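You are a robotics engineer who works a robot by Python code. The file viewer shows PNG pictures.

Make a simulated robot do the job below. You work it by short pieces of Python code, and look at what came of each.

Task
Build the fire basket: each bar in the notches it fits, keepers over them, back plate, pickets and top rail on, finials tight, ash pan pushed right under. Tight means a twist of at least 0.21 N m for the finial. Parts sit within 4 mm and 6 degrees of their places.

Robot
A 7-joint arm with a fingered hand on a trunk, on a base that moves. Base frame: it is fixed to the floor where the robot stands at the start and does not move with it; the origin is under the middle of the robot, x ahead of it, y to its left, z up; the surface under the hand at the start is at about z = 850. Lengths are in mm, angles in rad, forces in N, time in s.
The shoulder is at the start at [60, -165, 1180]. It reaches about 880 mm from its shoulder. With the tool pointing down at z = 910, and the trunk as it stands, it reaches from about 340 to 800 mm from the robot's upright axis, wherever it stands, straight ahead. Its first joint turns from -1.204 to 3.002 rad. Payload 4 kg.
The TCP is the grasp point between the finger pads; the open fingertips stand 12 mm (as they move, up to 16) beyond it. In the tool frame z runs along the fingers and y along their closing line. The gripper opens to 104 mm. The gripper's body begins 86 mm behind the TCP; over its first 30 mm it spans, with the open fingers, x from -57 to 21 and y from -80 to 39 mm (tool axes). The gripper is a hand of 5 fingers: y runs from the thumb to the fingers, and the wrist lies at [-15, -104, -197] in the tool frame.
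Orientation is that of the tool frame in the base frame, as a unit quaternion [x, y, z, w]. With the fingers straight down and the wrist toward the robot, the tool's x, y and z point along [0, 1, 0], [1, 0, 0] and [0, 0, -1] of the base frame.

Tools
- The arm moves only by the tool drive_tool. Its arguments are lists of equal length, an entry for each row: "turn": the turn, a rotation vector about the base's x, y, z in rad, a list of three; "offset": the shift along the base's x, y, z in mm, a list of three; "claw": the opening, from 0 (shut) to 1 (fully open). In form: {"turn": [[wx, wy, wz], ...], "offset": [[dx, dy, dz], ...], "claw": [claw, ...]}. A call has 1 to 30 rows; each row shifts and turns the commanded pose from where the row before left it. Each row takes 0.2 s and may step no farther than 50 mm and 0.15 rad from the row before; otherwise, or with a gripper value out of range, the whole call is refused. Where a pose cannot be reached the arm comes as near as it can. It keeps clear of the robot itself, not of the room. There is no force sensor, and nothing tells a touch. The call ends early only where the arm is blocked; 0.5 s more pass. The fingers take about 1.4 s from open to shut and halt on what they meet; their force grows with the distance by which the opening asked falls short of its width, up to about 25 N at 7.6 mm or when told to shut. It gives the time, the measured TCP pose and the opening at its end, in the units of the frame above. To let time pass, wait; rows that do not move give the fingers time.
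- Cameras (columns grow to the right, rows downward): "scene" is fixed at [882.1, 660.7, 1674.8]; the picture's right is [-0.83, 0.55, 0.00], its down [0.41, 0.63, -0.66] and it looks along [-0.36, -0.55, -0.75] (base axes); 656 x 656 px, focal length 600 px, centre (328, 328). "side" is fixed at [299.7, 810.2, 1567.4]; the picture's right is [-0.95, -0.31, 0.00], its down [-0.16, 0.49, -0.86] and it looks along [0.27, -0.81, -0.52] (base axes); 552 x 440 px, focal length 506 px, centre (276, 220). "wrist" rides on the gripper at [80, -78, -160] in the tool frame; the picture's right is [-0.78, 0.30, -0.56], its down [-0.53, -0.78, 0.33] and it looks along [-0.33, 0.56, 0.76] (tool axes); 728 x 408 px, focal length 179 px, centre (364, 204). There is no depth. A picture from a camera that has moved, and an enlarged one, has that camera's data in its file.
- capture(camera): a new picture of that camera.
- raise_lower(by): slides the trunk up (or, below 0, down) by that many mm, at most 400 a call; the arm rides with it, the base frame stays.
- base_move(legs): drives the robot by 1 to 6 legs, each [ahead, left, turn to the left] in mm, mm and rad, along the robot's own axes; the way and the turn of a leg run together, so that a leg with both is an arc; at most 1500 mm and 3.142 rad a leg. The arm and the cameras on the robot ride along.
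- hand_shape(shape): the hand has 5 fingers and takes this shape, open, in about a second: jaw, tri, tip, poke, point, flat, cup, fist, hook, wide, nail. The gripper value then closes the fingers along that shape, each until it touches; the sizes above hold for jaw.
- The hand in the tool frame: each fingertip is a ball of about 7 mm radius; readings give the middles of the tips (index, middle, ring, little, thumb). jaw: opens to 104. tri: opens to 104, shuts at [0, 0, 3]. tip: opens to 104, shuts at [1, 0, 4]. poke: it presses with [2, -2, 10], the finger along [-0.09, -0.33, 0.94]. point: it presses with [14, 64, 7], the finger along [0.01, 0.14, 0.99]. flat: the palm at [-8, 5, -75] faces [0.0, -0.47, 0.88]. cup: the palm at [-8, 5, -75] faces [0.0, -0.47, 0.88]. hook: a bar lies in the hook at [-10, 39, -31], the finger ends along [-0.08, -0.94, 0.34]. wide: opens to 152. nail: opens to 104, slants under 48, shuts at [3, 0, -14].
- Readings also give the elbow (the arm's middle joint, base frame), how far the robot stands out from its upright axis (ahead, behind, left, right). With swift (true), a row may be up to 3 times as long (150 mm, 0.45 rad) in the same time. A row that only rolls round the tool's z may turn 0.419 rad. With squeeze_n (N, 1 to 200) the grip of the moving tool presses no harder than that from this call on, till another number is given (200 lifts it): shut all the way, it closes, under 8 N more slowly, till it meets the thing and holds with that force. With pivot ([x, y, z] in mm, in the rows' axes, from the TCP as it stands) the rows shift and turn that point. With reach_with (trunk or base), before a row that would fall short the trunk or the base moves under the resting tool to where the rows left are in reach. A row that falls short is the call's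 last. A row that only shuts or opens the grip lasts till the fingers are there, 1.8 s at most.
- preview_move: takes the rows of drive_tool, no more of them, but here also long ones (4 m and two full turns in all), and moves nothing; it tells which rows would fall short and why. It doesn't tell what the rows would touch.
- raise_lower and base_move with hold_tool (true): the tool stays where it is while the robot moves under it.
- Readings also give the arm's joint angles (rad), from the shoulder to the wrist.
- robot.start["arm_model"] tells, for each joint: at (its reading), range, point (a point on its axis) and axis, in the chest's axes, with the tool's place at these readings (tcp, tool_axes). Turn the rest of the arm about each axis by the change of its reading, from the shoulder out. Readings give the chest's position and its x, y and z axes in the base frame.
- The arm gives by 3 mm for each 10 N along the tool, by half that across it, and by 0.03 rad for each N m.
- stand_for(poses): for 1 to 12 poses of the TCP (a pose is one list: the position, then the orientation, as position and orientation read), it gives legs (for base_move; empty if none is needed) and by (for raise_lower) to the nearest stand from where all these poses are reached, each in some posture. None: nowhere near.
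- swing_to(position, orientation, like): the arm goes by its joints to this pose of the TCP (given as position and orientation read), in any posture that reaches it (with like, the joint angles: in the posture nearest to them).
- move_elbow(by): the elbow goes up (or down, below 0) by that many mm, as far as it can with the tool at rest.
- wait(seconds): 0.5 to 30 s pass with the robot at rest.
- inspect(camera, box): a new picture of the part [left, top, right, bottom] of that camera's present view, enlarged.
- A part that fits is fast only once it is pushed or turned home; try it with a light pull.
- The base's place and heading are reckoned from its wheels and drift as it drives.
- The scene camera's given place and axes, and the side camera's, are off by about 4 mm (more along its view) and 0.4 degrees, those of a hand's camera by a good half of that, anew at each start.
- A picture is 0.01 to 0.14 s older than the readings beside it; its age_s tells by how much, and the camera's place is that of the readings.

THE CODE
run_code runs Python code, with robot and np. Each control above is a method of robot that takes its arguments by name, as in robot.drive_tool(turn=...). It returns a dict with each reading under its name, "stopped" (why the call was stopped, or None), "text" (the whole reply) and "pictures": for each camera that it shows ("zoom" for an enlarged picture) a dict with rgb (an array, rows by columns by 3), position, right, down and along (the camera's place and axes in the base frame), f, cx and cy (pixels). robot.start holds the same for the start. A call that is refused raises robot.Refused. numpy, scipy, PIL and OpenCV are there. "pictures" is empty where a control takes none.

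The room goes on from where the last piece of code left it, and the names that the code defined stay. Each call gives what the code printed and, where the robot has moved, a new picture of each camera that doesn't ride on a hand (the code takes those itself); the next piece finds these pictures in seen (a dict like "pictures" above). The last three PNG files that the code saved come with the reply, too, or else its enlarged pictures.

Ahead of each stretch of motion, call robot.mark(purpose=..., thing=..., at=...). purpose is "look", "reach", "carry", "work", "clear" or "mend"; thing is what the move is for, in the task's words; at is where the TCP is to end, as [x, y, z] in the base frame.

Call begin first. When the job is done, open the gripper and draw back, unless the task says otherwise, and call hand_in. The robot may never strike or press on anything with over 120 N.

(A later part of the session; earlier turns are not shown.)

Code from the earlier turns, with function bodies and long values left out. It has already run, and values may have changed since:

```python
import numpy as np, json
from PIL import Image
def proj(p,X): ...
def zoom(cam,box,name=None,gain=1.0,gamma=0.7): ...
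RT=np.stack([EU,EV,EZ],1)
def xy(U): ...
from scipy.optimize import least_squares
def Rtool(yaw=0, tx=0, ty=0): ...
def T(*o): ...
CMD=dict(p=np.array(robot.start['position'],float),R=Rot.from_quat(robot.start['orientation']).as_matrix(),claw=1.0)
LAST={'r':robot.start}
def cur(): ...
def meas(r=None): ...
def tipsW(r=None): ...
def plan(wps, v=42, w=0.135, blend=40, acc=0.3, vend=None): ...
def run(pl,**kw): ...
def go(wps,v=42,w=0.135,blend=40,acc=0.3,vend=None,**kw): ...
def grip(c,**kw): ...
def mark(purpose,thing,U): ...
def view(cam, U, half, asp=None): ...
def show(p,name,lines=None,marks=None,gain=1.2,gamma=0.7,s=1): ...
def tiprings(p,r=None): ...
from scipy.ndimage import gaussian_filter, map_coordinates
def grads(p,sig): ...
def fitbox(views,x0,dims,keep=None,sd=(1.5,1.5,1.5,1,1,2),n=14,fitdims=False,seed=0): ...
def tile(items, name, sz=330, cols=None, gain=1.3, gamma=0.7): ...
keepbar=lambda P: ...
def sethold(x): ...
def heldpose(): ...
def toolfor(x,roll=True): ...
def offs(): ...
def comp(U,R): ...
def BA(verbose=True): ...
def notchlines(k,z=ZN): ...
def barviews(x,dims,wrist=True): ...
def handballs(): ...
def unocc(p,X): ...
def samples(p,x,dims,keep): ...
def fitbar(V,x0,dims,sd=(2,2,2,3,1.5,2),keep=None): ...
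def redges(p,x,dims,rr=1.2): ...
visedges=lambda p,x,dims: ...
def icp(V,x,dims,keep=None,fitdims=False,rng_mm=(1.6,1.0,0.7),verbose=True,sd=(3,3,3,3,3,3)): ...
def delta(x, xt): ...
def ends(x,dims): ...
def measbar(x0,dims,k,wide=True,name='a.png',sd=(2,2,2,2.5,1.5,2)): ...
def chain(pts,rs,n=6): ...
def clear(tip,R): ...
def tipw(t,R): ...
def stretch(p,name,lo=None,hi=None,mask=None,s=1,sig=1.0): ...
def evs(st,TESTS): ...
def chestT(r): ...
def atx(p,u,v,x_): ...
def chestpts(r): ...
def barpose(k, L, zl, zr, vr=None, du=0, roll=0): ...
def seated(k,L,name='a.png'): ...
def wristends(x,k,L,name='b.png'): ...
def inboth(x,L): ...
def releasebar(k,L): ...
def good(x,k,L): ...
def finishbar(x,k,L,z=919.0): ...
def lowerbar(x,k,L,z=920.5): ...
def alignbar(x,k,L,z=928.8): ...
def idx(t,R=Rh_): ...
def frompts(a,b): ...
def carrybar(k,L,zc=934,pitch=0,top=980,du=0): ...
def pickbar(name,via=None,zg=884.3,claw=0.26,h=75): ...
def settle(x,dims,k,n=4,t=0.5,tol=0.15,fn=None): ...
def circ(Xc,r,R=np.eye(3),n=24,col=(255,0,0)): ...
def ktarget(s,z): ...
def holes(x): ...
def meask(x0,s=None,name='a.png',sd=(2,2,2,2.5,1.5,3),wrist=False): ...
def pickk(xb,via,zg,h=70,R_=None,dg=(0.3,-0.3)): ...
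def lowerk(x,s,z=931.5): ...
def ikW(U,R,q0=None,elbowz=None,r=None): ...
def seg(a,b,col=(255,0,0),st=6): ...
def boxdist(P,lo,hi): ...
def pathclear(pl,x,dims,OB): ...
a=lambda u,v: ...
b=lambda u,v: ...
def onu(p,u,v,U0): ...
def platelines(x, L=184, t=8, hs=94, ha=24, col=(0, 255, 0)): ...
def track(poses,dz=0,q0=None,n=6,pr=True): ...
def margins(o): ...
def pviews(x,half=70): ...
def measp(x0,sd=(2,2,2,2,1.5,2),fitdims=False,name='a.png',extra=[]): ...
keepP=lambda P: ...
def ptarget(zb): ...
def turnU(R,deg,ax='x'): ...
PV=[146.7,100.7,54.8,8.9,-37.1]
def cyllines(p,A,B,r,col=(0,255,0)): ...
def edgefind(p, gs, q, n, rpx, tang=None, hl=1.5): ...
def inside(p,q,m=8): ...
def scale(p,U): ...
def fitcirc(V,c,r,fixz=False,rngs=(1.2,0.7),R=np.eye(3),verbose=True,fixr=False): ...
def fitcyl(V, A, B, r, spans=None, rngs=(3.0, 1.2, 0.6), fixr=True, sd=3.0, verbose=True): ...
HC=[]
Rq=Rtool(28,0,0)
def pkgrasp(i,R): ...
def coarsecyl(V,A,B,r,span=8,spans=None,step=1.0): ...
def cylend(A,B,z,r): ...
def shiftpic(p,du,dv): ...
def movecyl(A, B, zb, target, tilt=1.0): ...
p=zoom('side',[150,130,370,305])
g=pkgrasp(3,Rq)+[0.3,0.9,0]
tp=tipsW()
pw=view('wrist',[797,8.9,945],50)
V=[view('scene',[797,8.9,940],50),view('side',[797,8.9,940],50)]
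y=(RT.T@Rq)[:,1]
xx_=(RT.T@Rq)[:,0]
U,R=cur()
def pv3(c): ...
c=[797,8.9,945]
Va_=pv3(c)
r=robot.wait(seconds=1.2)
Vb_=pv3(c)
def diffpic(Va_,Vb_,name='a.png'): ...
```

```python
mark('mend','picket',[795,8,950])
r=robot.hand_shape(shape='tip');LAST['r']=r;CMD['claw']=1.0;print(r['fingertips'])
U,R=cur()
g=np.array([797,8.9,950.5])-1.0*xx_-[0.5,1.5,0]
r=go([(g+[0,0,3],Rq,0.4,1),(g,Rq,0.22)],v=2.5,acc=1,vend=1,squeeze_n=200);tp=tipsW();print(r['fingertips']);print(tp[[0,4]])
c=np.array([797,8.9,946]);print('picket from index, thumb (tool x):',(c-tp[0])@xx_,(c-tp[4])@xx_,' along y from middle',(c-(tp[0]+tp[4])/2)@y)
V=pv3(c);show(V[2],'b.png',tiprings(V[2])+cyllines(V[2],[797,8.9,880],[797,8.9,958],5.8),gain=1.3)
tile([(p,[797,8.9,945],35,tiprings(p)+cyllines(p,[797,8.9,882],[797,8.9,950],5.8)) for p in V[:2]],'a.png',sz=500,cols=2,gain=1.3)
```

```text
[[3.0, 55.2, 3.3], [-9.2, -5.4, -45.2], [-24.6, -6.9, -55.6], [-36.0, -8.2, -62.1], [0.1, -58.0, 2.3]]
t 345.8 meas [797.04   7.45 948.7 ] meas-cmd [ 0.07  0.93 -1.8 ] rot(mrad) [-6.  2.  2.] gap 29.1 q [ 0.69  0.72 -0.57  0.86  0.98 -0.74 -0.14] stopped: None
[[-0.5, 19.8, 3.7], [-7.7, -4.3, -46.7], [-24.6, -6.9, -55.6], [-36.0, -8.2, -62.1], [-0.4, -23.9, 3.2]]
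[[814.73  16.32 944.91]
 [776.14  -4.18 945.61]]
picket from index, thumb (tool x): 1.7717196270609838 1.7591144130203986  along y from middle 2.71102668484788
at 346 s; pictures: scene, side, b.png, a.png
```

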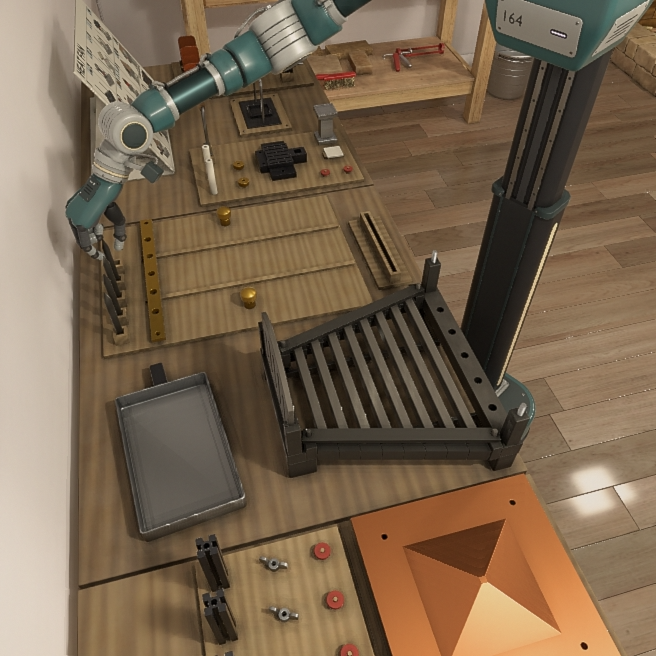

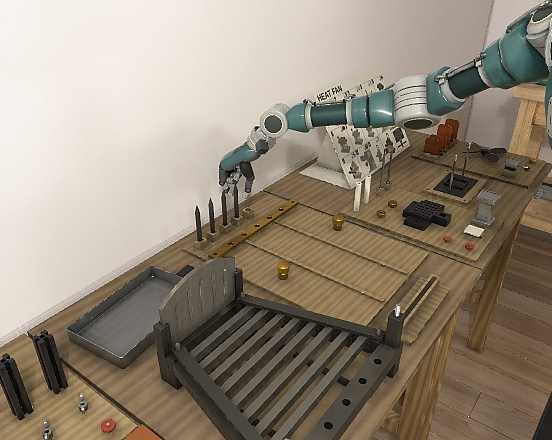

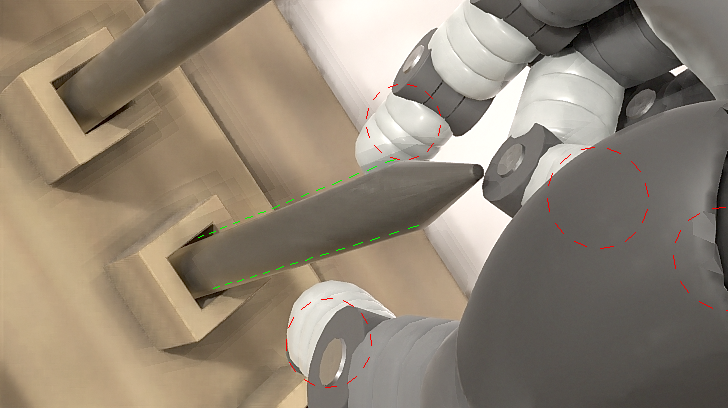

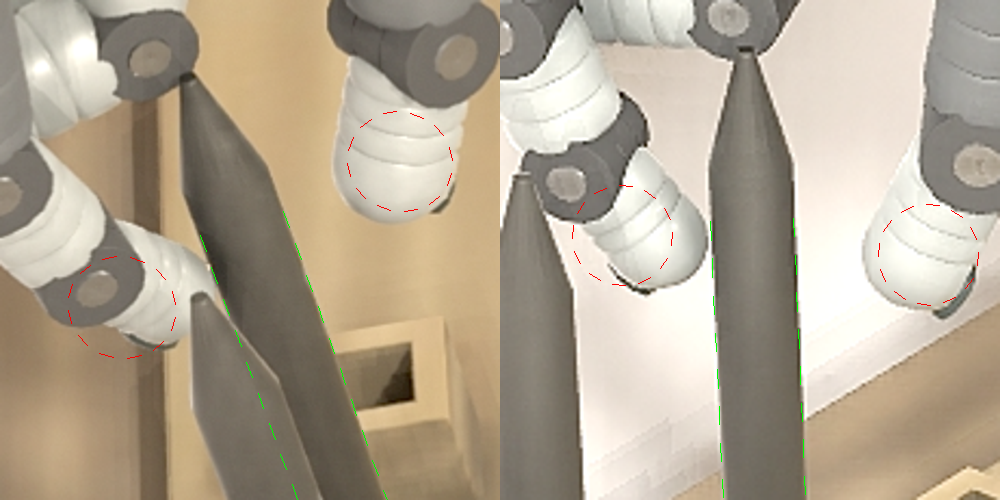

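```python
U,R=cur()
r=go([(U+0.4*xx_+[0,0,2],None,0.16)],v=1,acc=1,vend=1)
r=grip(0.04,squeeze_n=200);print(r['fingertips'])
r=robot.wait(seconds=0.5);LAST['r']=r;print(r['finger_gap'],r['fingertips'])
U,R=cur();mark('carry','picket',[252,484,995])
r=go([(U+[0,0,11],None,None)],v=8,acc=0.6,vend=1);print(r['fingertips'])
c=[797,8.9,945];Va_=pv3(c)
r=robot.wait(seconds=1.2);LAST['r']=r;print(r['finger_gap'],r['fingertips'])
Vb_=pv3(c);diffpic(Va_,Vb_)
show(Vb_[1],'b.png',circ(np.array([797,8.9,987.2]),1),gain=1.2,s=1.5)
```

```text
t 347.5 meas [796.91   8.46 949.5 ] meas-cmd [ 0.13  1.59 -3.  ] rot(mrad) [-6.  2.  2.] gap 15.8 q [ 0.69  0.72 -0.57  0.86  0.98 -0.75 -0.14] stopped: None
t 348.7 meas [797.04   8.72 949.8 ] meas-cmd [ 0.25  1.85 -2.7 ] rot(mrad) [-4. -0.  4.] gap 9.6 q [ 0.69  0.72 -0.57  0.86  0.98 -0.75 -0.14] stopped: None
[[1.3, 10.4, 2.5], [-9.3, -3.2, -51.3], [-25.2, -6.6, -60.0], [-35.7, -7.3, -65.0], [-0.1, -9.7, 2.3]]
9.2 [[3.3, 10.2, 3.7], [-9.0, -2.5, -56.0], [-25.4, -6.2, -63.8], [-36.8, -5.8, -68.2], [-1.4, -9.6, 1.6]]
t 350.3 meas [799.5    9.23 960.9 ] meas-cmd [ 2.72  2.36 -2.6 ] rot(mrad) [-6.  2.  2.] gap 8.5 q [ 0.7   0.75 -0.6   0.89  0.99 -0.76 -0.11] stopped: None
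[[1.7, 9.8, 4.1], [-7.9, -2.2, -59.2], [-25.8, -5.6, -65.9], [-36.7, -4.6, -70.0], [5.7, -10.3, 2.7]]
8.2 [[0.7, 9.9, 3.7], [-7.9, -2.2, -59.2], [-25.8, -5.6, -65.9], [-36.7, -4.6, -70.0], [9.4, -9.3, 1.5]]
at 352 s; pictures: scene, side, a.png, b.png
```

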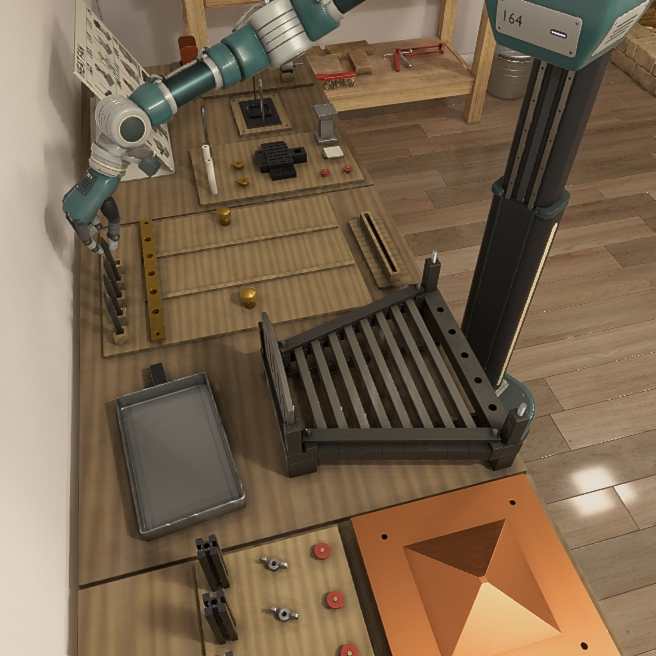

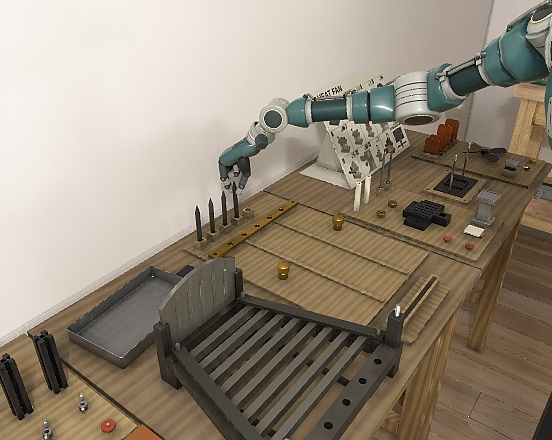

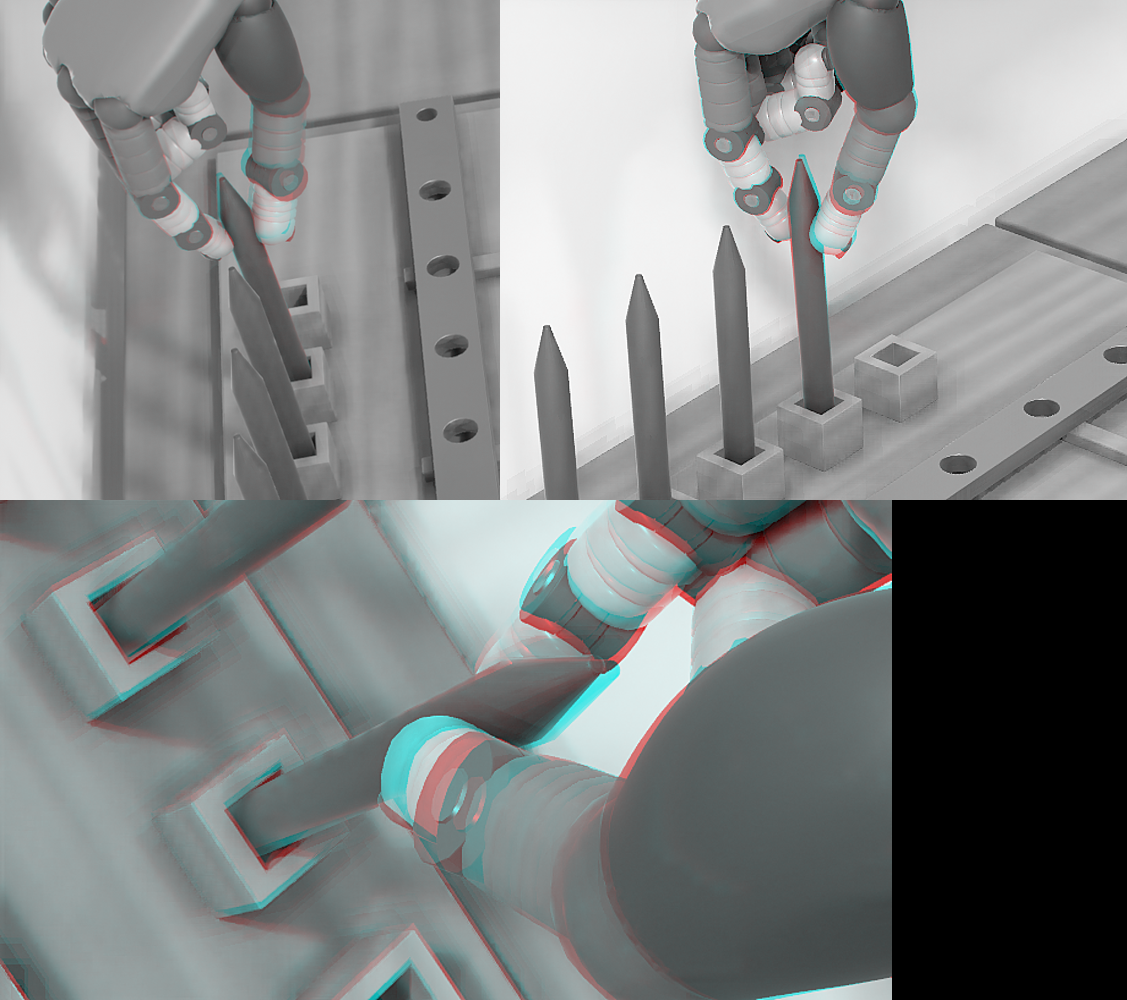

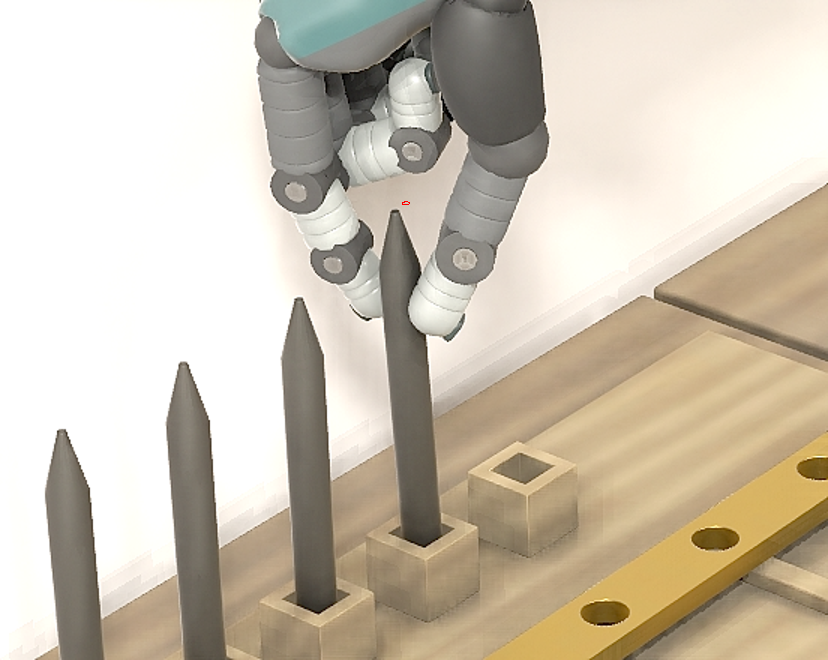

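```python
U,R=cur();mark('mend','picket',U-[0,0,11])
r=go([(U-[0,0,8.5],None,None,0.5),(U-[0,0,11],None,0.19)],v=4,acc=1,vend=1)
r=grip(0.19);print(r['fingertips'])
r=grip(0.0,squeeze_n=5);print(r['fingertips'])
r=robot.wait(seconds=0.5);LAST['r']=r;print(r['finger_gap'],r['fingertips'])
U,R=cur();mark('carry','picket',[252,484,995])
r=go([(U+[0,0,11],None,None)],v=8,acc=0.6,vend=1);print(r['fingertips'])
c=[797,8.9,945];Va_=pv3(c)
r=robot.wait(seconds=1.5);LAST['r']=r;print(r['finger_gap'],r['fingertips'])
Vb_=pv3(c);diffpic(Va_,Vb_)
show(Vb_[1],'b.png',circ(np.array([797,8.9,987.2]),1),gain=1.2,s=1.5)
```

```text
t 352.8 meas [797.73   9.16 950.2 ] meas-cmd [ 0.95  2.29 -2.3 ] rot(mrad) [1. 2. 4.] gap 15.2 q [ 0.7   0.73 -0.59  0.85  1.01 -0.73 -0.14] stopped: None
t 353.8 meas [797.79   8.97 950.2 ] meas-cmd [ 1.01  2.1  -2.3 ] rot(mrad) [1. 2. 2.] gap 20.1 q [ 0.7   0.73 -0.59  0.85  1.01 -0.73 -0.14] stopped: None
[[-0.3, 16.9, 4.1], [-8.3, -4.0, -49.4], [-25.1, -7.1, -56.0], [-36.9, -8.3, -61.8], [0.4, -18.0, 3.0]]
t 355.0 meas [797.83   8.88 949.9 ] meas-cmd [ 1.04  2.01 -2.6 ] rot(mrad) [1. 2. 2.] gap 8.6 q [ 0.7   0.73 -0.59  0.85  1.01 -0.73 -0.14] stopped: None
[[0.9, 8.6, 4.7], [-9.0, -4.6, -49.9], [-24.8, -7.2, -58.5], [-36.2, -7.6, -63.7], [-0.5, -12.7, 2.9]]
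5.9 [[0.9, 8.6, 4.7], [-9.1, -4.2, -53.5], [-25.2, -7.1, -61.9], [-36.0, -8.0, -67.4], [-0.5, -12.7, 2.9]]
t 356.6 meas [798.18   8.15 961.8 ] meas-cmd [ 1.39  1.28 -1.7 ] rot(mrad) [1. 2. 4.] gap 5.0 q [ 0.69  0.75 -0.59  0.9   1.   -0.76 -0.11] stopped: None
[[0.9, 8.6, 4.7], [-7.9, -2.9, -57.5], [-24.9, -6.3, -63.4], [-36.7, -5.8, -68.8], [-0.5, -12.7, 2.9]]
5.0 [[0.9, 8.6, 4.7], [-7.9, -2.9, -57.5], [-24.9, -6.3, -63.4], [-36.7, -5.8, -68.8], [-0.5, -12.7, 2.9]]
at 358 s; pictures: scene, side, a.png, b.png
```

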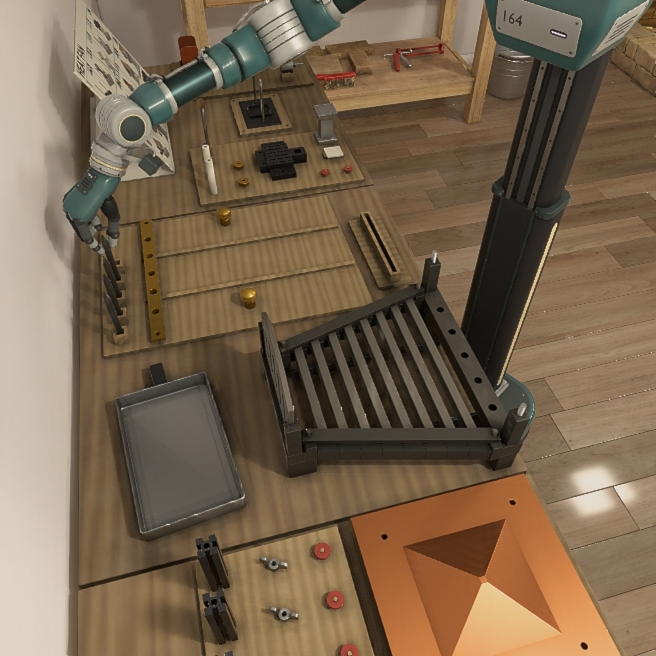

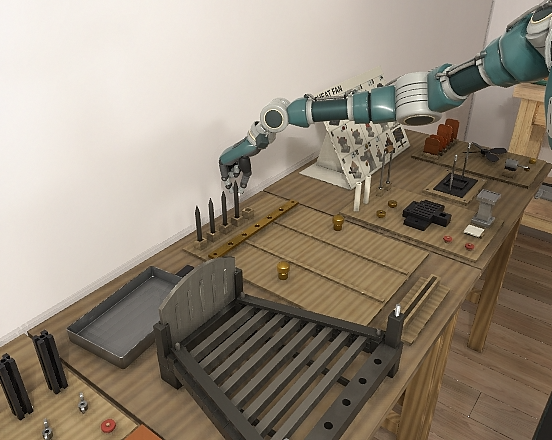

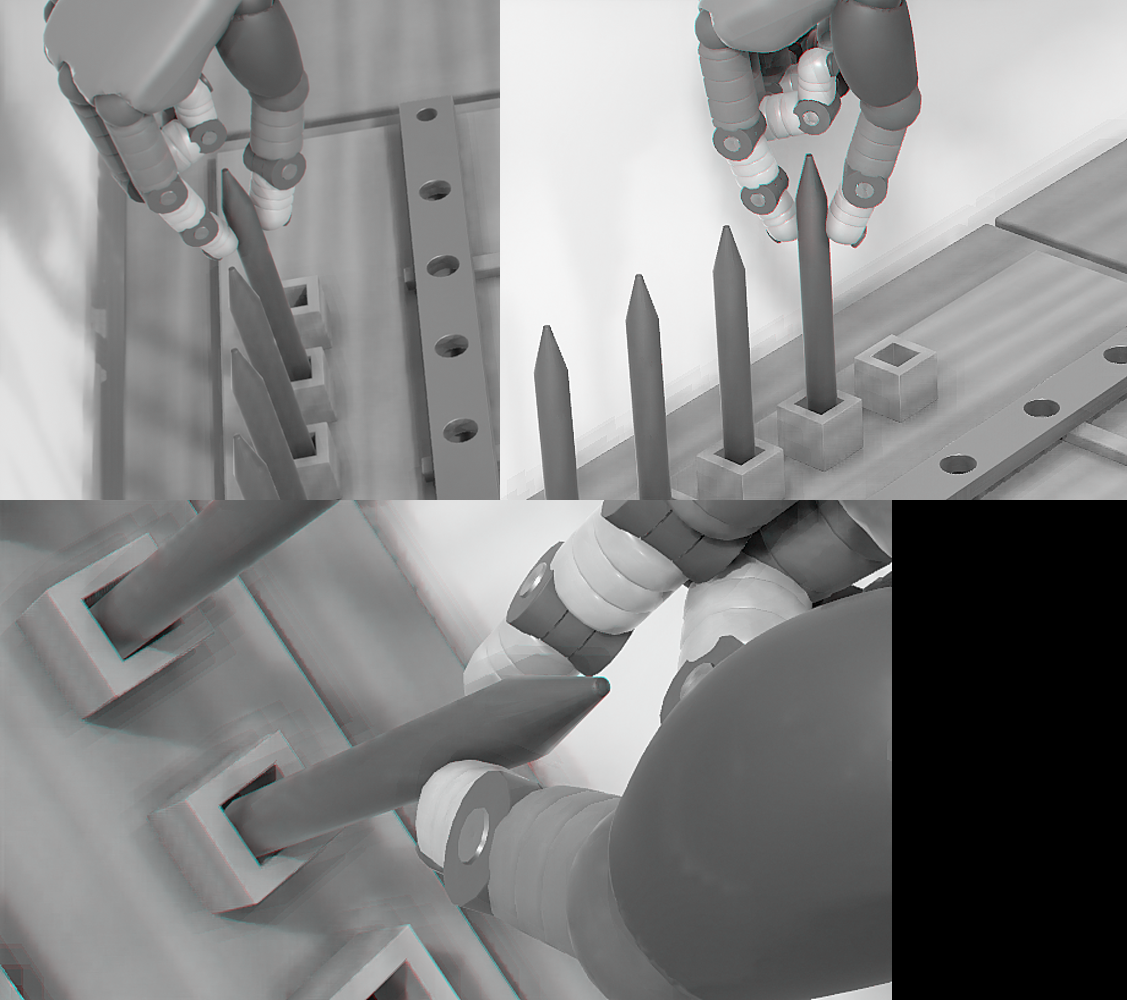

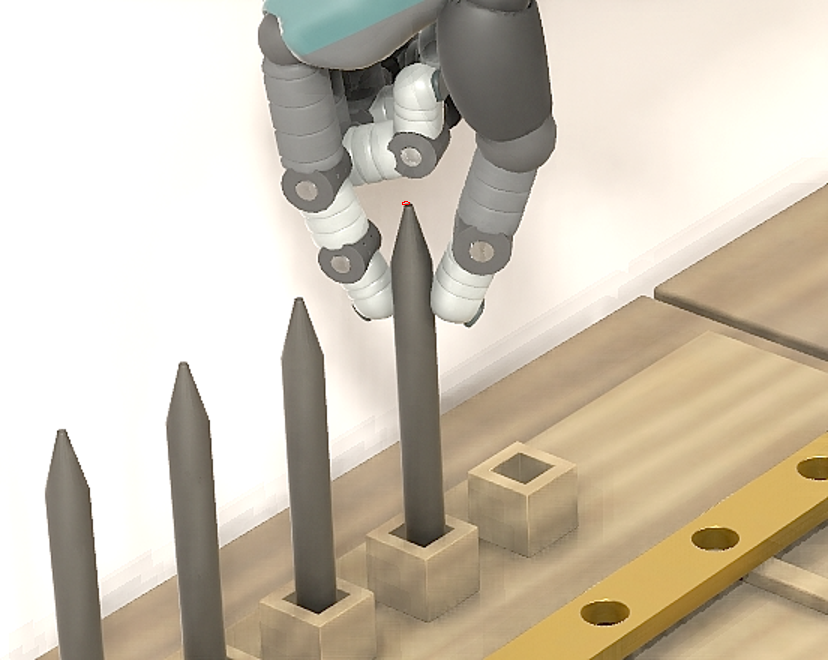

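```python
def regwrist(p,circles,rng=3.0):
    # shift of the wrist picture that lays known circles on their edges
    gs=grads(p,1.0);sh=np.zeros(2);s=scale(p,circles[0][0])
    pts=[]
    for c,r in circles:
        for t in np.linspace(0,2*np.pi,36,endpoint=False):
            q=proj(p,xy(c+r*np.array([np.cos(t),np.sin(t),0])));tq=proj(p,xy(c+r*np.array([np.cos(t+.01),np.sin(t+.01),0])))-q;tq/=np.linalg.norm(tq)
            if inside(p,q,20): pts.append((q,np.array([-tq[1],tq[0]])))
    Q=np.array([a for a,b in pts]);N=np.array([b for a,b in pts]);g2=grads(p,1.5)
    o=np.arange(-rng*s,rng*s,0.5);O=np.stack(np.meshgrid(o,o),-1).reshape(-1,2);QQ=Q[None]+O[:,None];e=0
    for gx,gy in g2: e=e+(map_coordinates(gx,[QQ[...,1]-.5,QQ[...,0]-.5],order=1)*N[:,0]+map_coordinates(gy,[QQ[...,1]-.5,QQ[...,0]-.5],order=1)*N[:,1])**2
    sh=O[np.minimum(np.sqrt(e),0.12).sum(1).argmax()]
    M=[(q,n,edgefind(p,gs,q+sh,n,0.6*s+.5)) for q,n in pts];M=[(q,n,e[0]) for q,n,e in M if e]
    sh=least_squares(lambda y:np.array([(q+y-e)@n/s/0.15 for q,n,e in M]),sh,loss='cauchy').x
    print('wrist shift mm',(sh/s).round(2),'n',len(M));return shiftpic(p,*sh)
RPK=5.75
def pkmeas(k,zf,span=5,name='a.png',A0=None):
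    h=HC[k];c=h+[0,0,zf-920+25]
    V=[view('scene',c,45),view('side',c,45),view('wrist',c-[0,0,10],75)]
    V[2]=regwrist(V[2],[(HC[j],6.47) for j in range(5) if abs(j-k)<=1 and j<=k or (k==0 and j==0)])
    A=np.r_[h[:2],max(zf,920)+5] if A0 is None else np.r_[A0[:2],max(zf,920)+5];B=np.r_[A[:2],zf+70];sp=[(0,0.75),(0.45,1) if k==4 else (0,1),(0,1)]
    A,B=coarsecyl(V,A,B,RPK,span=span,spans=sp);A,B=fitcyl(V,A,B,RPK,spans=sp,rngs=(1.0,.6),fixr=False)
    Lb,f=cylend(A,B,zf,5.3);d=(B-A)/(B-A)[2];print('foot - hole',(f-h).round(2),'tilt deg',np.degrees(d[:2]).round(2))
    tile([(p,h+[0,0,zf-920+16],32,cyllines(p,A,B,RPK)+Lb+circ(h,6.47,col=(255,0,255))) for p in V],name,sz=440,cols=3,gain=1.7)
    return A,B
def pkcarry(k,yaw,hold,zf=925.):
    U,R=cur();Rh=Rtool(yaw,0,0);Rt=RT.T@Rh
    T_=HC[k]*[1,1,0]+[0,0,zf]-Rt@hold-np.array([0.9,1.3,-1.6])
    mark('carry','picket',T_-[0,0,25])
    wps=[(np.r_[U[:2],990],None,None,10),([690,U[1]+25,1030],None,None,60),([400,min(T_[1]-20,300),1050],Rh,None,90),(T_+[18,-8,22],Rh,None,20),(T_,Rh,None)]
    pl=plan(wps,v=38,w=0.08,acc=0.18,vend=0.5)
    o=track([cur()]+[(U,R) for U,R,c in pl],n=1,pr=False);m=margins(o);print(m,len(pl),o[-1][0]);assert m[1]<0.5
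    r=run(pl);r=robot.wait(seconds=0.5);LAST['r']=r;print(r['finger_gap'],r['fingertips'][0],r['fingertips'][4])
PKH=np.array([0.3,-1.5,92.0])
pkcarry(4,45,PKH)
A,B=pkmeas(4,925)
```

```text
(array([1.55, 0.22, 1.36, 0.44, 1.86, 0.41, 2.02]), np.float64(0.0)) 29 [ 0.55 -0.19 -1.21  1.54 -0.08 -1.54  0.98]
t 365.0 meas [ 254.85  486.24 1017.  ] meas-cmd [ 1.03  2.11 -1.6 ] rot(mrad) [-1.  4.  1.] gap 4.5 q [ 0.79 -0.12 -1.44  1.54  0.17 -1.52  1.25] stopped: None
4.5 [0.9, 8.5, 4.6] [-0.2, -12.6, 3.2]
wrist shift mm [0.56 0.3 ] n 21
coarse 5.95 of 6
cyl [250.82 483.86 930.  ] [249.88 486.7  995.  ] r 5.51 n 72 med 0.53 out 5
foot - hole [-2.56 -0.94  5.1 ] tilt deg [-0.83  2.5 ]
at 366 s; pictures: scene, side, a.png
```

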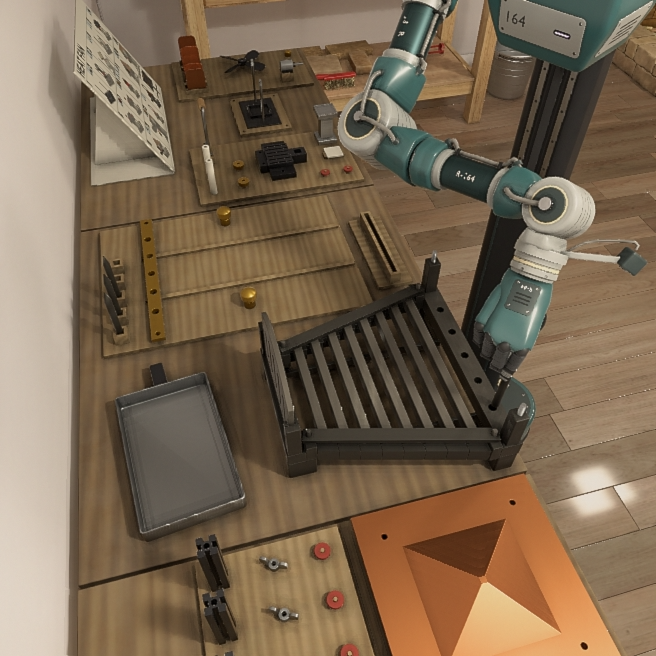

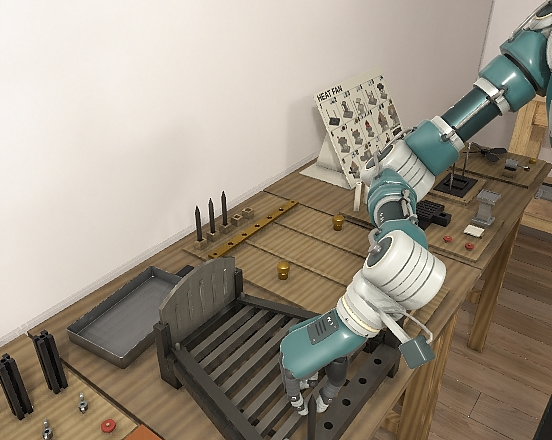

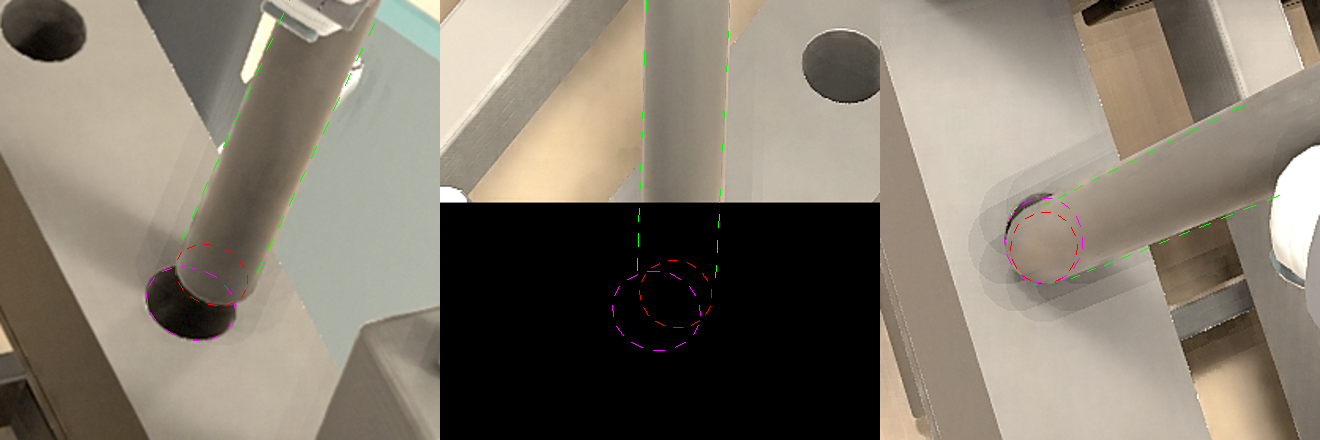

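```python
RPK=5.5
def pkmeas(k,zf,span=5,name='a.png',A0=None):
    h=HC[k];c=h+[0,0,zf-920+25]
    V=[view('scene',c,45),view('side',c,45)]
    A=np.r_[h[:2],max(zf,920)+5] if A0 is None else np.r_[A0[:2],max(zf,920)+5];B=np.r_[A[:2],zf+70];sp=[(0,0.65),(0.3,1) if k==4 else (0,1)]
    A,B=coarsecyl(V,A,B,RPK,span=span,spans=sp);A,B=fitcyl(V,A,B,RPK,spans=sp,rngs=(1.0,.6),fixr=False)
    Lb,f=cylend(A,B,zf,5.3);d=(B-A)/(B-A)[2];print('foot - hole',(f-h).round(2),'tilt deg',np.degrees(d[:2]).round(2))
    V.append(view('wrist',c-[0,0,10],60))
    tile([(p,h+[0,0,zf-920+16],32,cyllines(p,A,B,RPK)+Lb+circ(h,6.47,col=(255,0,255))) for p in V],name,sz=440,cols=3,gain=1.7)
    return A,B
A,B=pkmeas(4,925)
U,R=movecyl(A,B,925,np.r_[HC[4][:2],922.5],tilt=0.7)
r=go([(U,R,None)],v=2.5,w=0.015,acc=0.6,vend=1)
r=robot.wait(seconds=0.5);LAST['r']=r
A,B=pkmeas(4,922.5,span=3)
```

```text
coarse 4.00 of 4
cyl [250.34 483.32 930.  ] [250.06 486.71 995.  ] r 5.54 n 53 med 0.30 out 4
foot - hole [-3.09 -1.52  5.1 ] tilt deg [-0.24  2.99]
t 366.9 meas [ 257.42  483.62 1014.5 ] meas-cmd [ 0.23  1.38 -1.57] rot(mrad) [-1. -1. -1.] gap 4.8 q [ 0.83 -0.08 -1.5   1.57  0.18 -1.48  1.32] stopped: None
coarse 4.00 of 4
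cyl [254.01 484.27 927.5 ] [254.5  483.64 992.5 ] r 5.69 n 51 med 0.42 out 7
foot - hole [ 0.52 -0.27  2.6 ] tilt deg [ 0.43 -0.55]
at 367 s; pictures: scene, side, a.png
```

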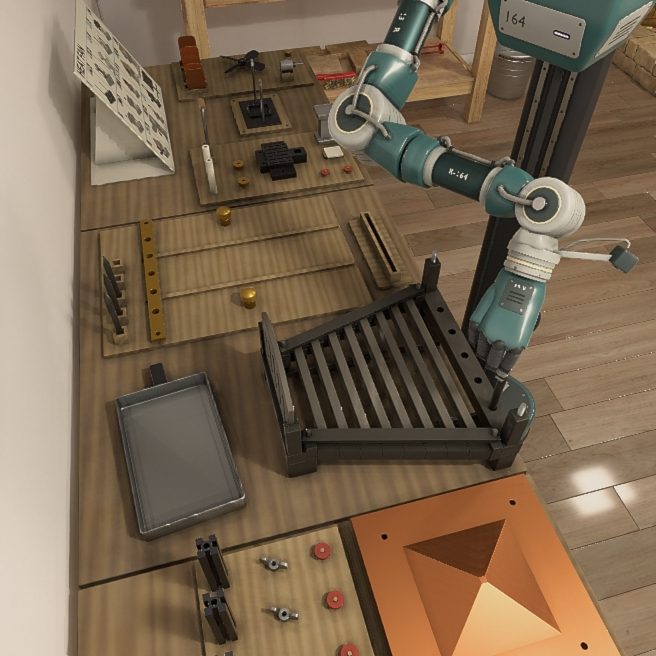

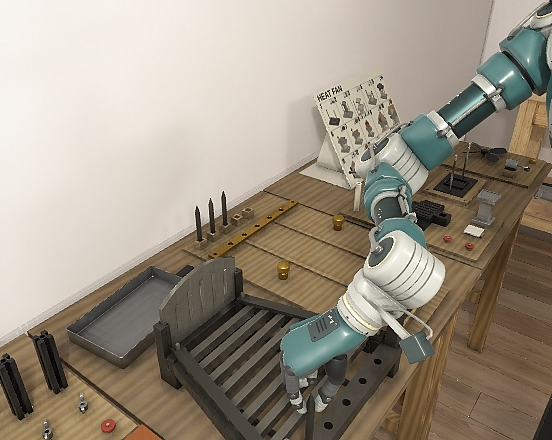

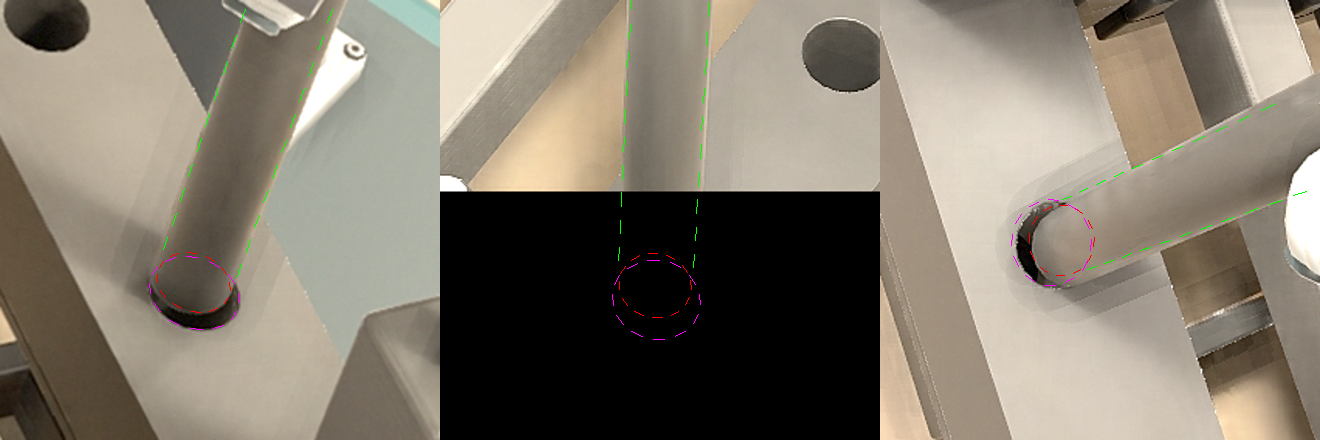

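```python
def pktip(k,z0,name='b.png'):
    h=HC[k];V=[view('side',np.r_[h[:2],z0],40),view('wrist',np.r_[h[:2],z0],30),view('scene',h+[0,0,10],30)]
    L=sum([circ(np.r_[h[:2],z],1,col=c) for z,c in((z0-5,(0,0,255)),(z0,(255,0,0)),(z0+5,(0,0,255)))],[])
    tile([(V[0],np.r_[h[:2],z0],22,L),(V[1],np.r_[h[:2],z0],16,L),(V[2],h+[0,0,5],18,circ(h,6.47,col=(255,0,255)))],name,sz=400,cols=3,gain=1.6)
U,R=cur();d0_=offs()[0]
r=go([(U+[-0.4,0.2,-0.8],None,None,0.3),(U+[-0.4,0.2,-8],None,None)],v=3.5,acc=0.4,vend=1)
print('extra give',offs()[0]-d0_,r['finger_gap']);pktip(4,914.5+118.2)
```

```text
t 368.7 meas [ 257.07  484.03 1005.6 ] meas-cmd [ 0.28  1.59 -2.47] rot(mrad) [-1. -1.  4.] gap 4.8 q [ 0.82 -0.08 -1.51  1.55  0.17 -1.47  1.32] stopped: None
extra give [ 0.15  0.24 -0.8 ] 4.8
at 369 s; pictures: scene, side, b.png
```

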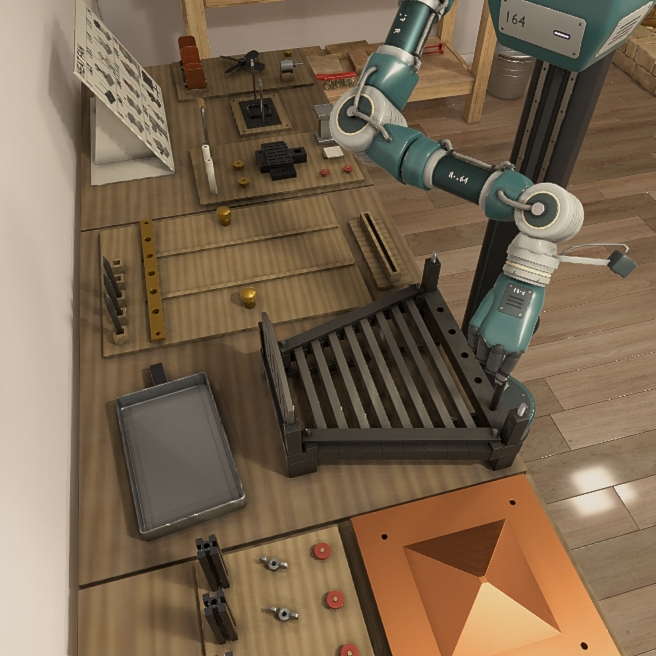

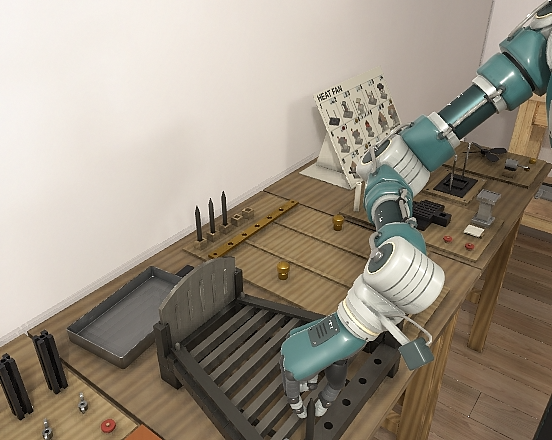

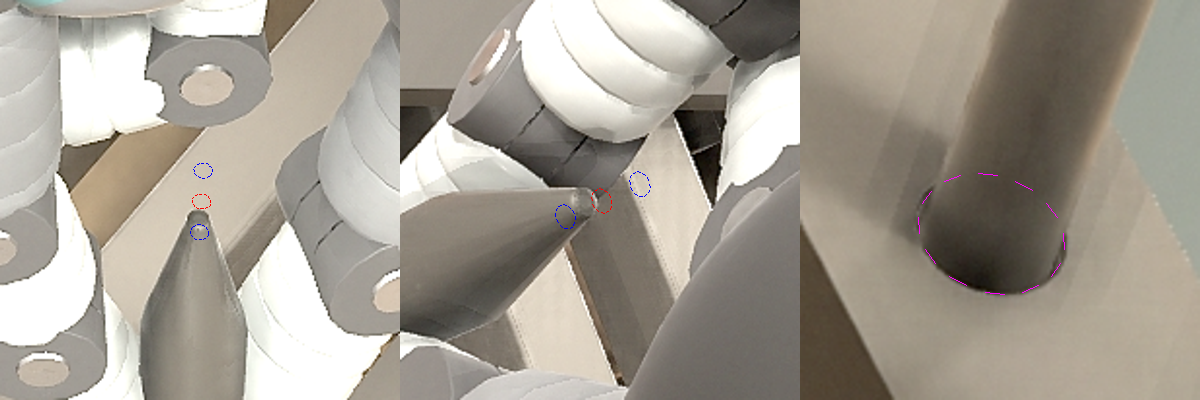

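```python
U,R=cur();d0_=offs()[0]
r=go([(U+[0,0,-16],None,None)],v=7,acc=0.5,vend=0.6)
print('extra give',offs()[0]-d0_,r['finger_gap']);pktip(4,1014.3)
```

```text
t 370.1 meas [257.29 482.73 990.8 ] meas-cmd [ 0.51  0.3  -1.27] rot(mrad) [-1. -1.  4.] gap 4.6 q [ 0.8  -0.08 -1.52  1.53  0.15 -1.43  1.33] stopped: None
extra give [ 0.22 -1.3   1.2 ] 4.6
at 370 s; pictures: scene, side, b.png
```

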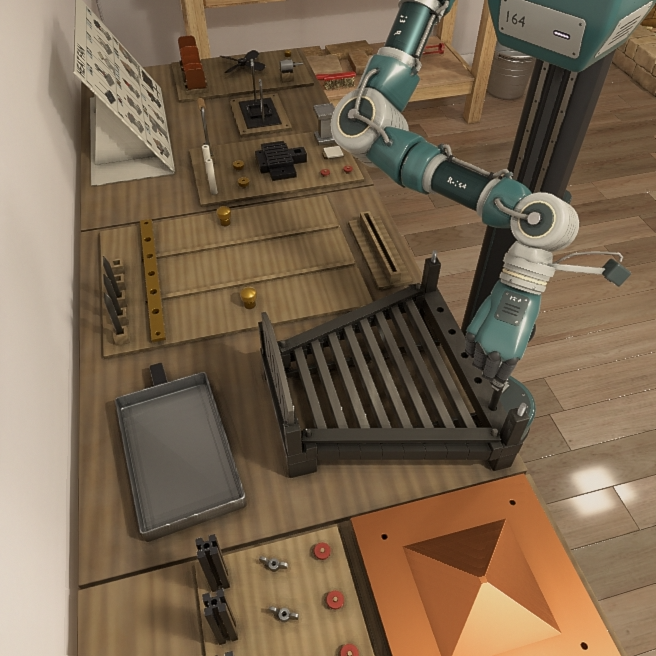

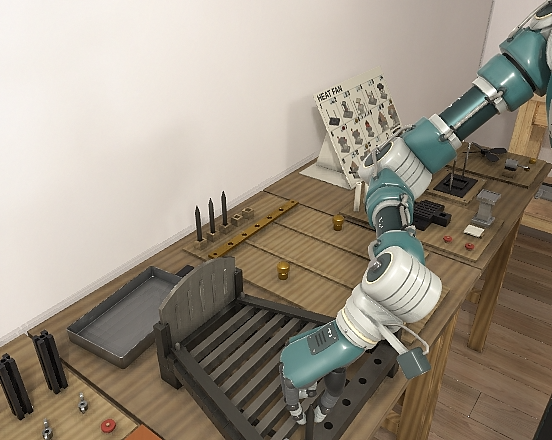

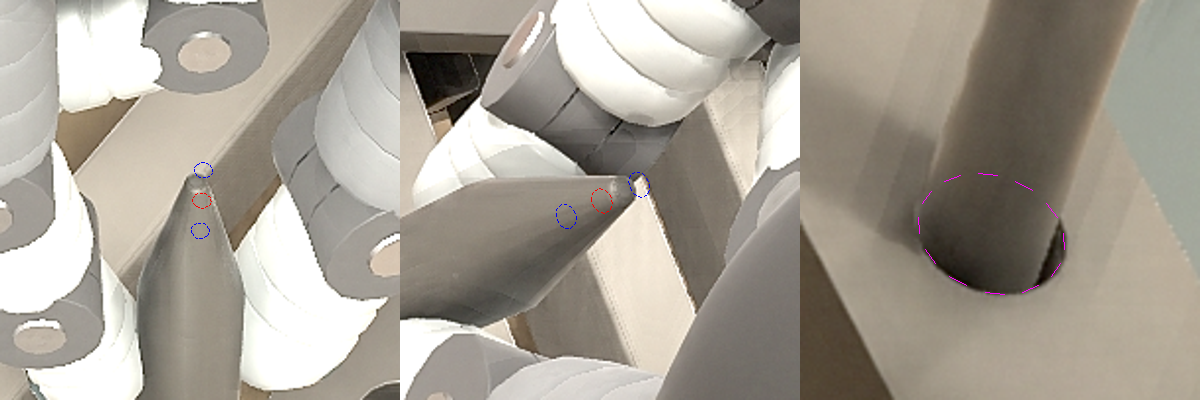

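```python
def pkfetch(i):
    U,R=cur();mark('clear','picket',U+[0,0,50])
    r=grip(0.24)
    g=np.array([797.0-0.2,PV[i]-1.9,952.5]);mark('reach','picket',g)
    wps=[(U+[0,0,56],None,None,25),([480,min(U[1]-60,230),1075],Rtool(36),None,100),(g+[-25,5,62],Rq,None,30),(g+[0,0,40],Rq,None,12),(g,Rq,None)]
    pl=plan(wps,v=44,vend=0.35)
    o=track([cur()]+[(U,R) for U,R,c in pl],n=1,pr=False);m=margins(o);print(m,len(pl));assert m[1]<0.5
    r=run(pl);tp=tipsW();c=np.array([797,PV[i],947])
    print('picket from index, thumb (tool x):',round((c-tp[0])@xx_,1),round((c-tp[4])@xx_,1),' along y',round((c-(tp[0]+tp[4])/2)@y,1))
def pkgrip(i):
    r=grip(0.0,squeeze_n=5)
    r=robot.wait(seconds=0.5);LAST['r']=r
    U,R=cur();mark('carry','picket',[253,HC[i+1][1],995])
    r=go([(U+[0,0,12],None,None)],v=8,acc=0.6,vend=1);print(r['finger_gap'],r['fingertips'][0],r['fingertips'][4])
    c=[797,PV[i],965];V=[view('side',c,40),view('wrist',c,35)];L=circ(np.array([797,PV[i],988.2]),1)
    tile([(p,c,32,L) for p in V],'c.png',sz=450,cols=2,gain=1.2)
pkfetch(2);pktip(4,1017.5);pkgrip(2)
```

```text
t 371.8 meas [258.11 484.06 991.8 ] meas-cmd [ 1.33  1.63 -0.27] rot(mrad) [-1. -1.  4.] gap 24.9 q [ 0.8  -0.08 -1.52  1.52  0.15 -1.43  1.33] stopped: None
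(array([1.96, 0.32, 1.05, 0.43, 1.65, 0.43, 1.67]), np.float64(0.0)) 25
t 377.3 meas [797.86  53.08 947.8 ] meas-cmd [ 1.06  0.18 -4.7 ] rot(mrad) [-4. -0. -1.] gap 24.9 q [ 0.95  0.77 -1.22  0.83  1.23 -0.56  0.12] stopped: None
picket from index, thumb (tool x): 2.7 2.0  along y 0.1
Traceback (most recent call last):
  File "code166", line 17, in <module>
    pkfetch(2);pktip(4,1017.5);pkgrip(2)
               ~~~~~^^^^^^^^^^
  File "code164", line 4, in pktip
    tile([(V[0],np.r_[h[:2],z0],22,L),(V[1],np.r_[h[:2],z0],16,L),(V[2],h+[0,0,5],18,circ(h,6.47,col=(255,0,255)))],name,sz=400,cols=3,gain=1.6)
    ~~~~^^^^^^^^^^^^^^^^^^^^^^^^^^^^^^^^^^^^^^^^^^^^^^^^^^^^^^^^^^^^^^^^^^^^^^^^^^^^^^^^^^^^^^^^^^^^^^^^^^^^^^^^^^^^^^^^^^^^^^^^^^^^^^^^^^^^^^^^
  File "code27", line 81, in tile
    up(p,(l,t,l+n,t+n),sz/n,'/tmp/_t.bmp',gain,gamma,0,None,L);ims.append(Image.open('/tmp/_t.bmp').copy())
    ~~^^^^^^^^^^^^^^^^^^^^^^^^^^^^^^^^^^^^^^^^^^^^^^^^^^^^^^^^
  File "code12", line 6, in up
    im=Image.fromarray(a).crop((l,t,r,b)).resize((int((r-l)*s),int((b-t)*s)),Image.BICUBIC)
       ~~~~~~~~~~~~~~~~~~~~~~~^^^^^^^^^^^
ValueError: Coordinate 'right' is less than 'left'
at 377 s; pictures: scene, side, 1076_zoom.png, 1078_zoom.png, 1079_zoom.png
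```

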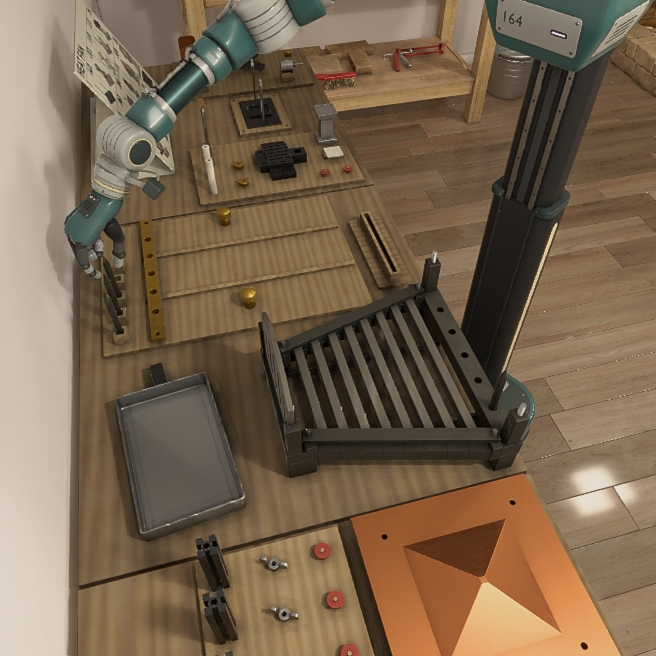

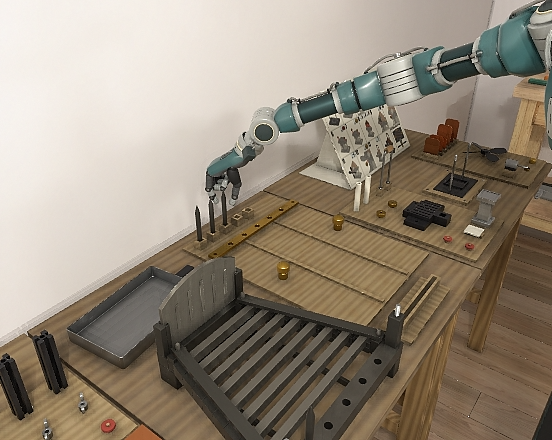

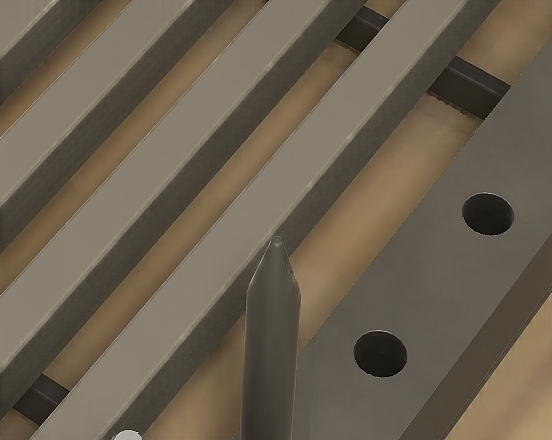

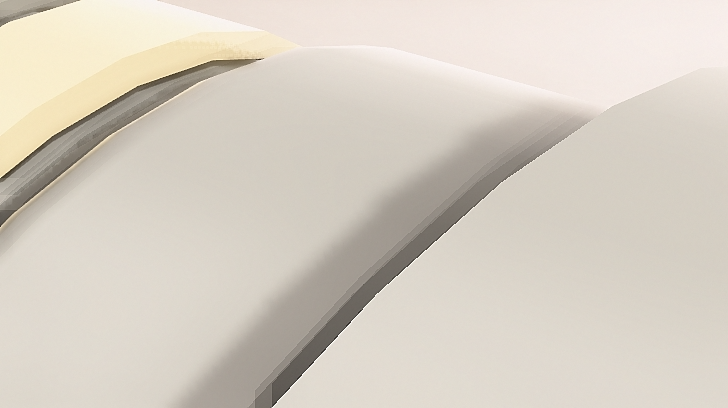

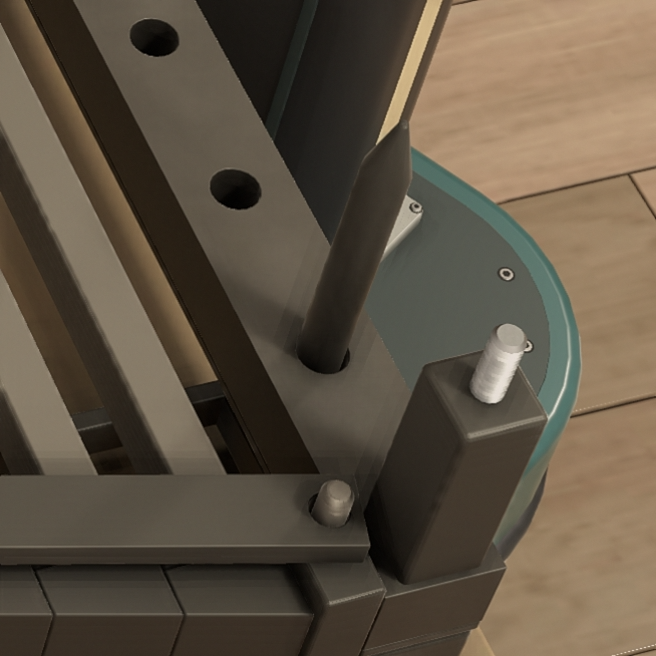

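```python
p1=view('side',[253,484,1017],40);p2=view('scene',[253,484,1017],40)
print('placed tip',T((p1,*(proj(p1,xy([253.45,484.58,1017.5])))),(p2,*(proj(p2,xy([253.45,484.58,1017.5]))))))
L=circ(np.array([253.45,484.58,1017.5]),1);tile([(p,[253.45,484.58,1017.5],15,L) for p in(p1,p2)],'b.png',sz=350,cols=2,gain=1.6)
c=np.array([797,PV[2],946]);V=pv3(c)
tile([(p,c,32,tiprings(p)+cyllines(p,[797,PV[2],882],[797,PV[2],950],5.9)) for p in V],'a.png',sz=450,cols=3,gain=1.3)
print(LAST['r']['fingertips'],LAST['r']['chest position'],LAST['r']['elbow'])
```

```text
placed tip [ 253.45  484.58 1017.5 ]
[[-0.7, 20.3, 4.0], [-9.3, -4.1, -47.2], [-24.6, -7.1, -55.2], [-36.3, -7.8, -61.9], [-0.1, -20.4, 2.6]] [36.3, 42.5, 1413.0] [376.5, -280.1, 1266.3]
at 377 s; pictures: b.png, a.png
```

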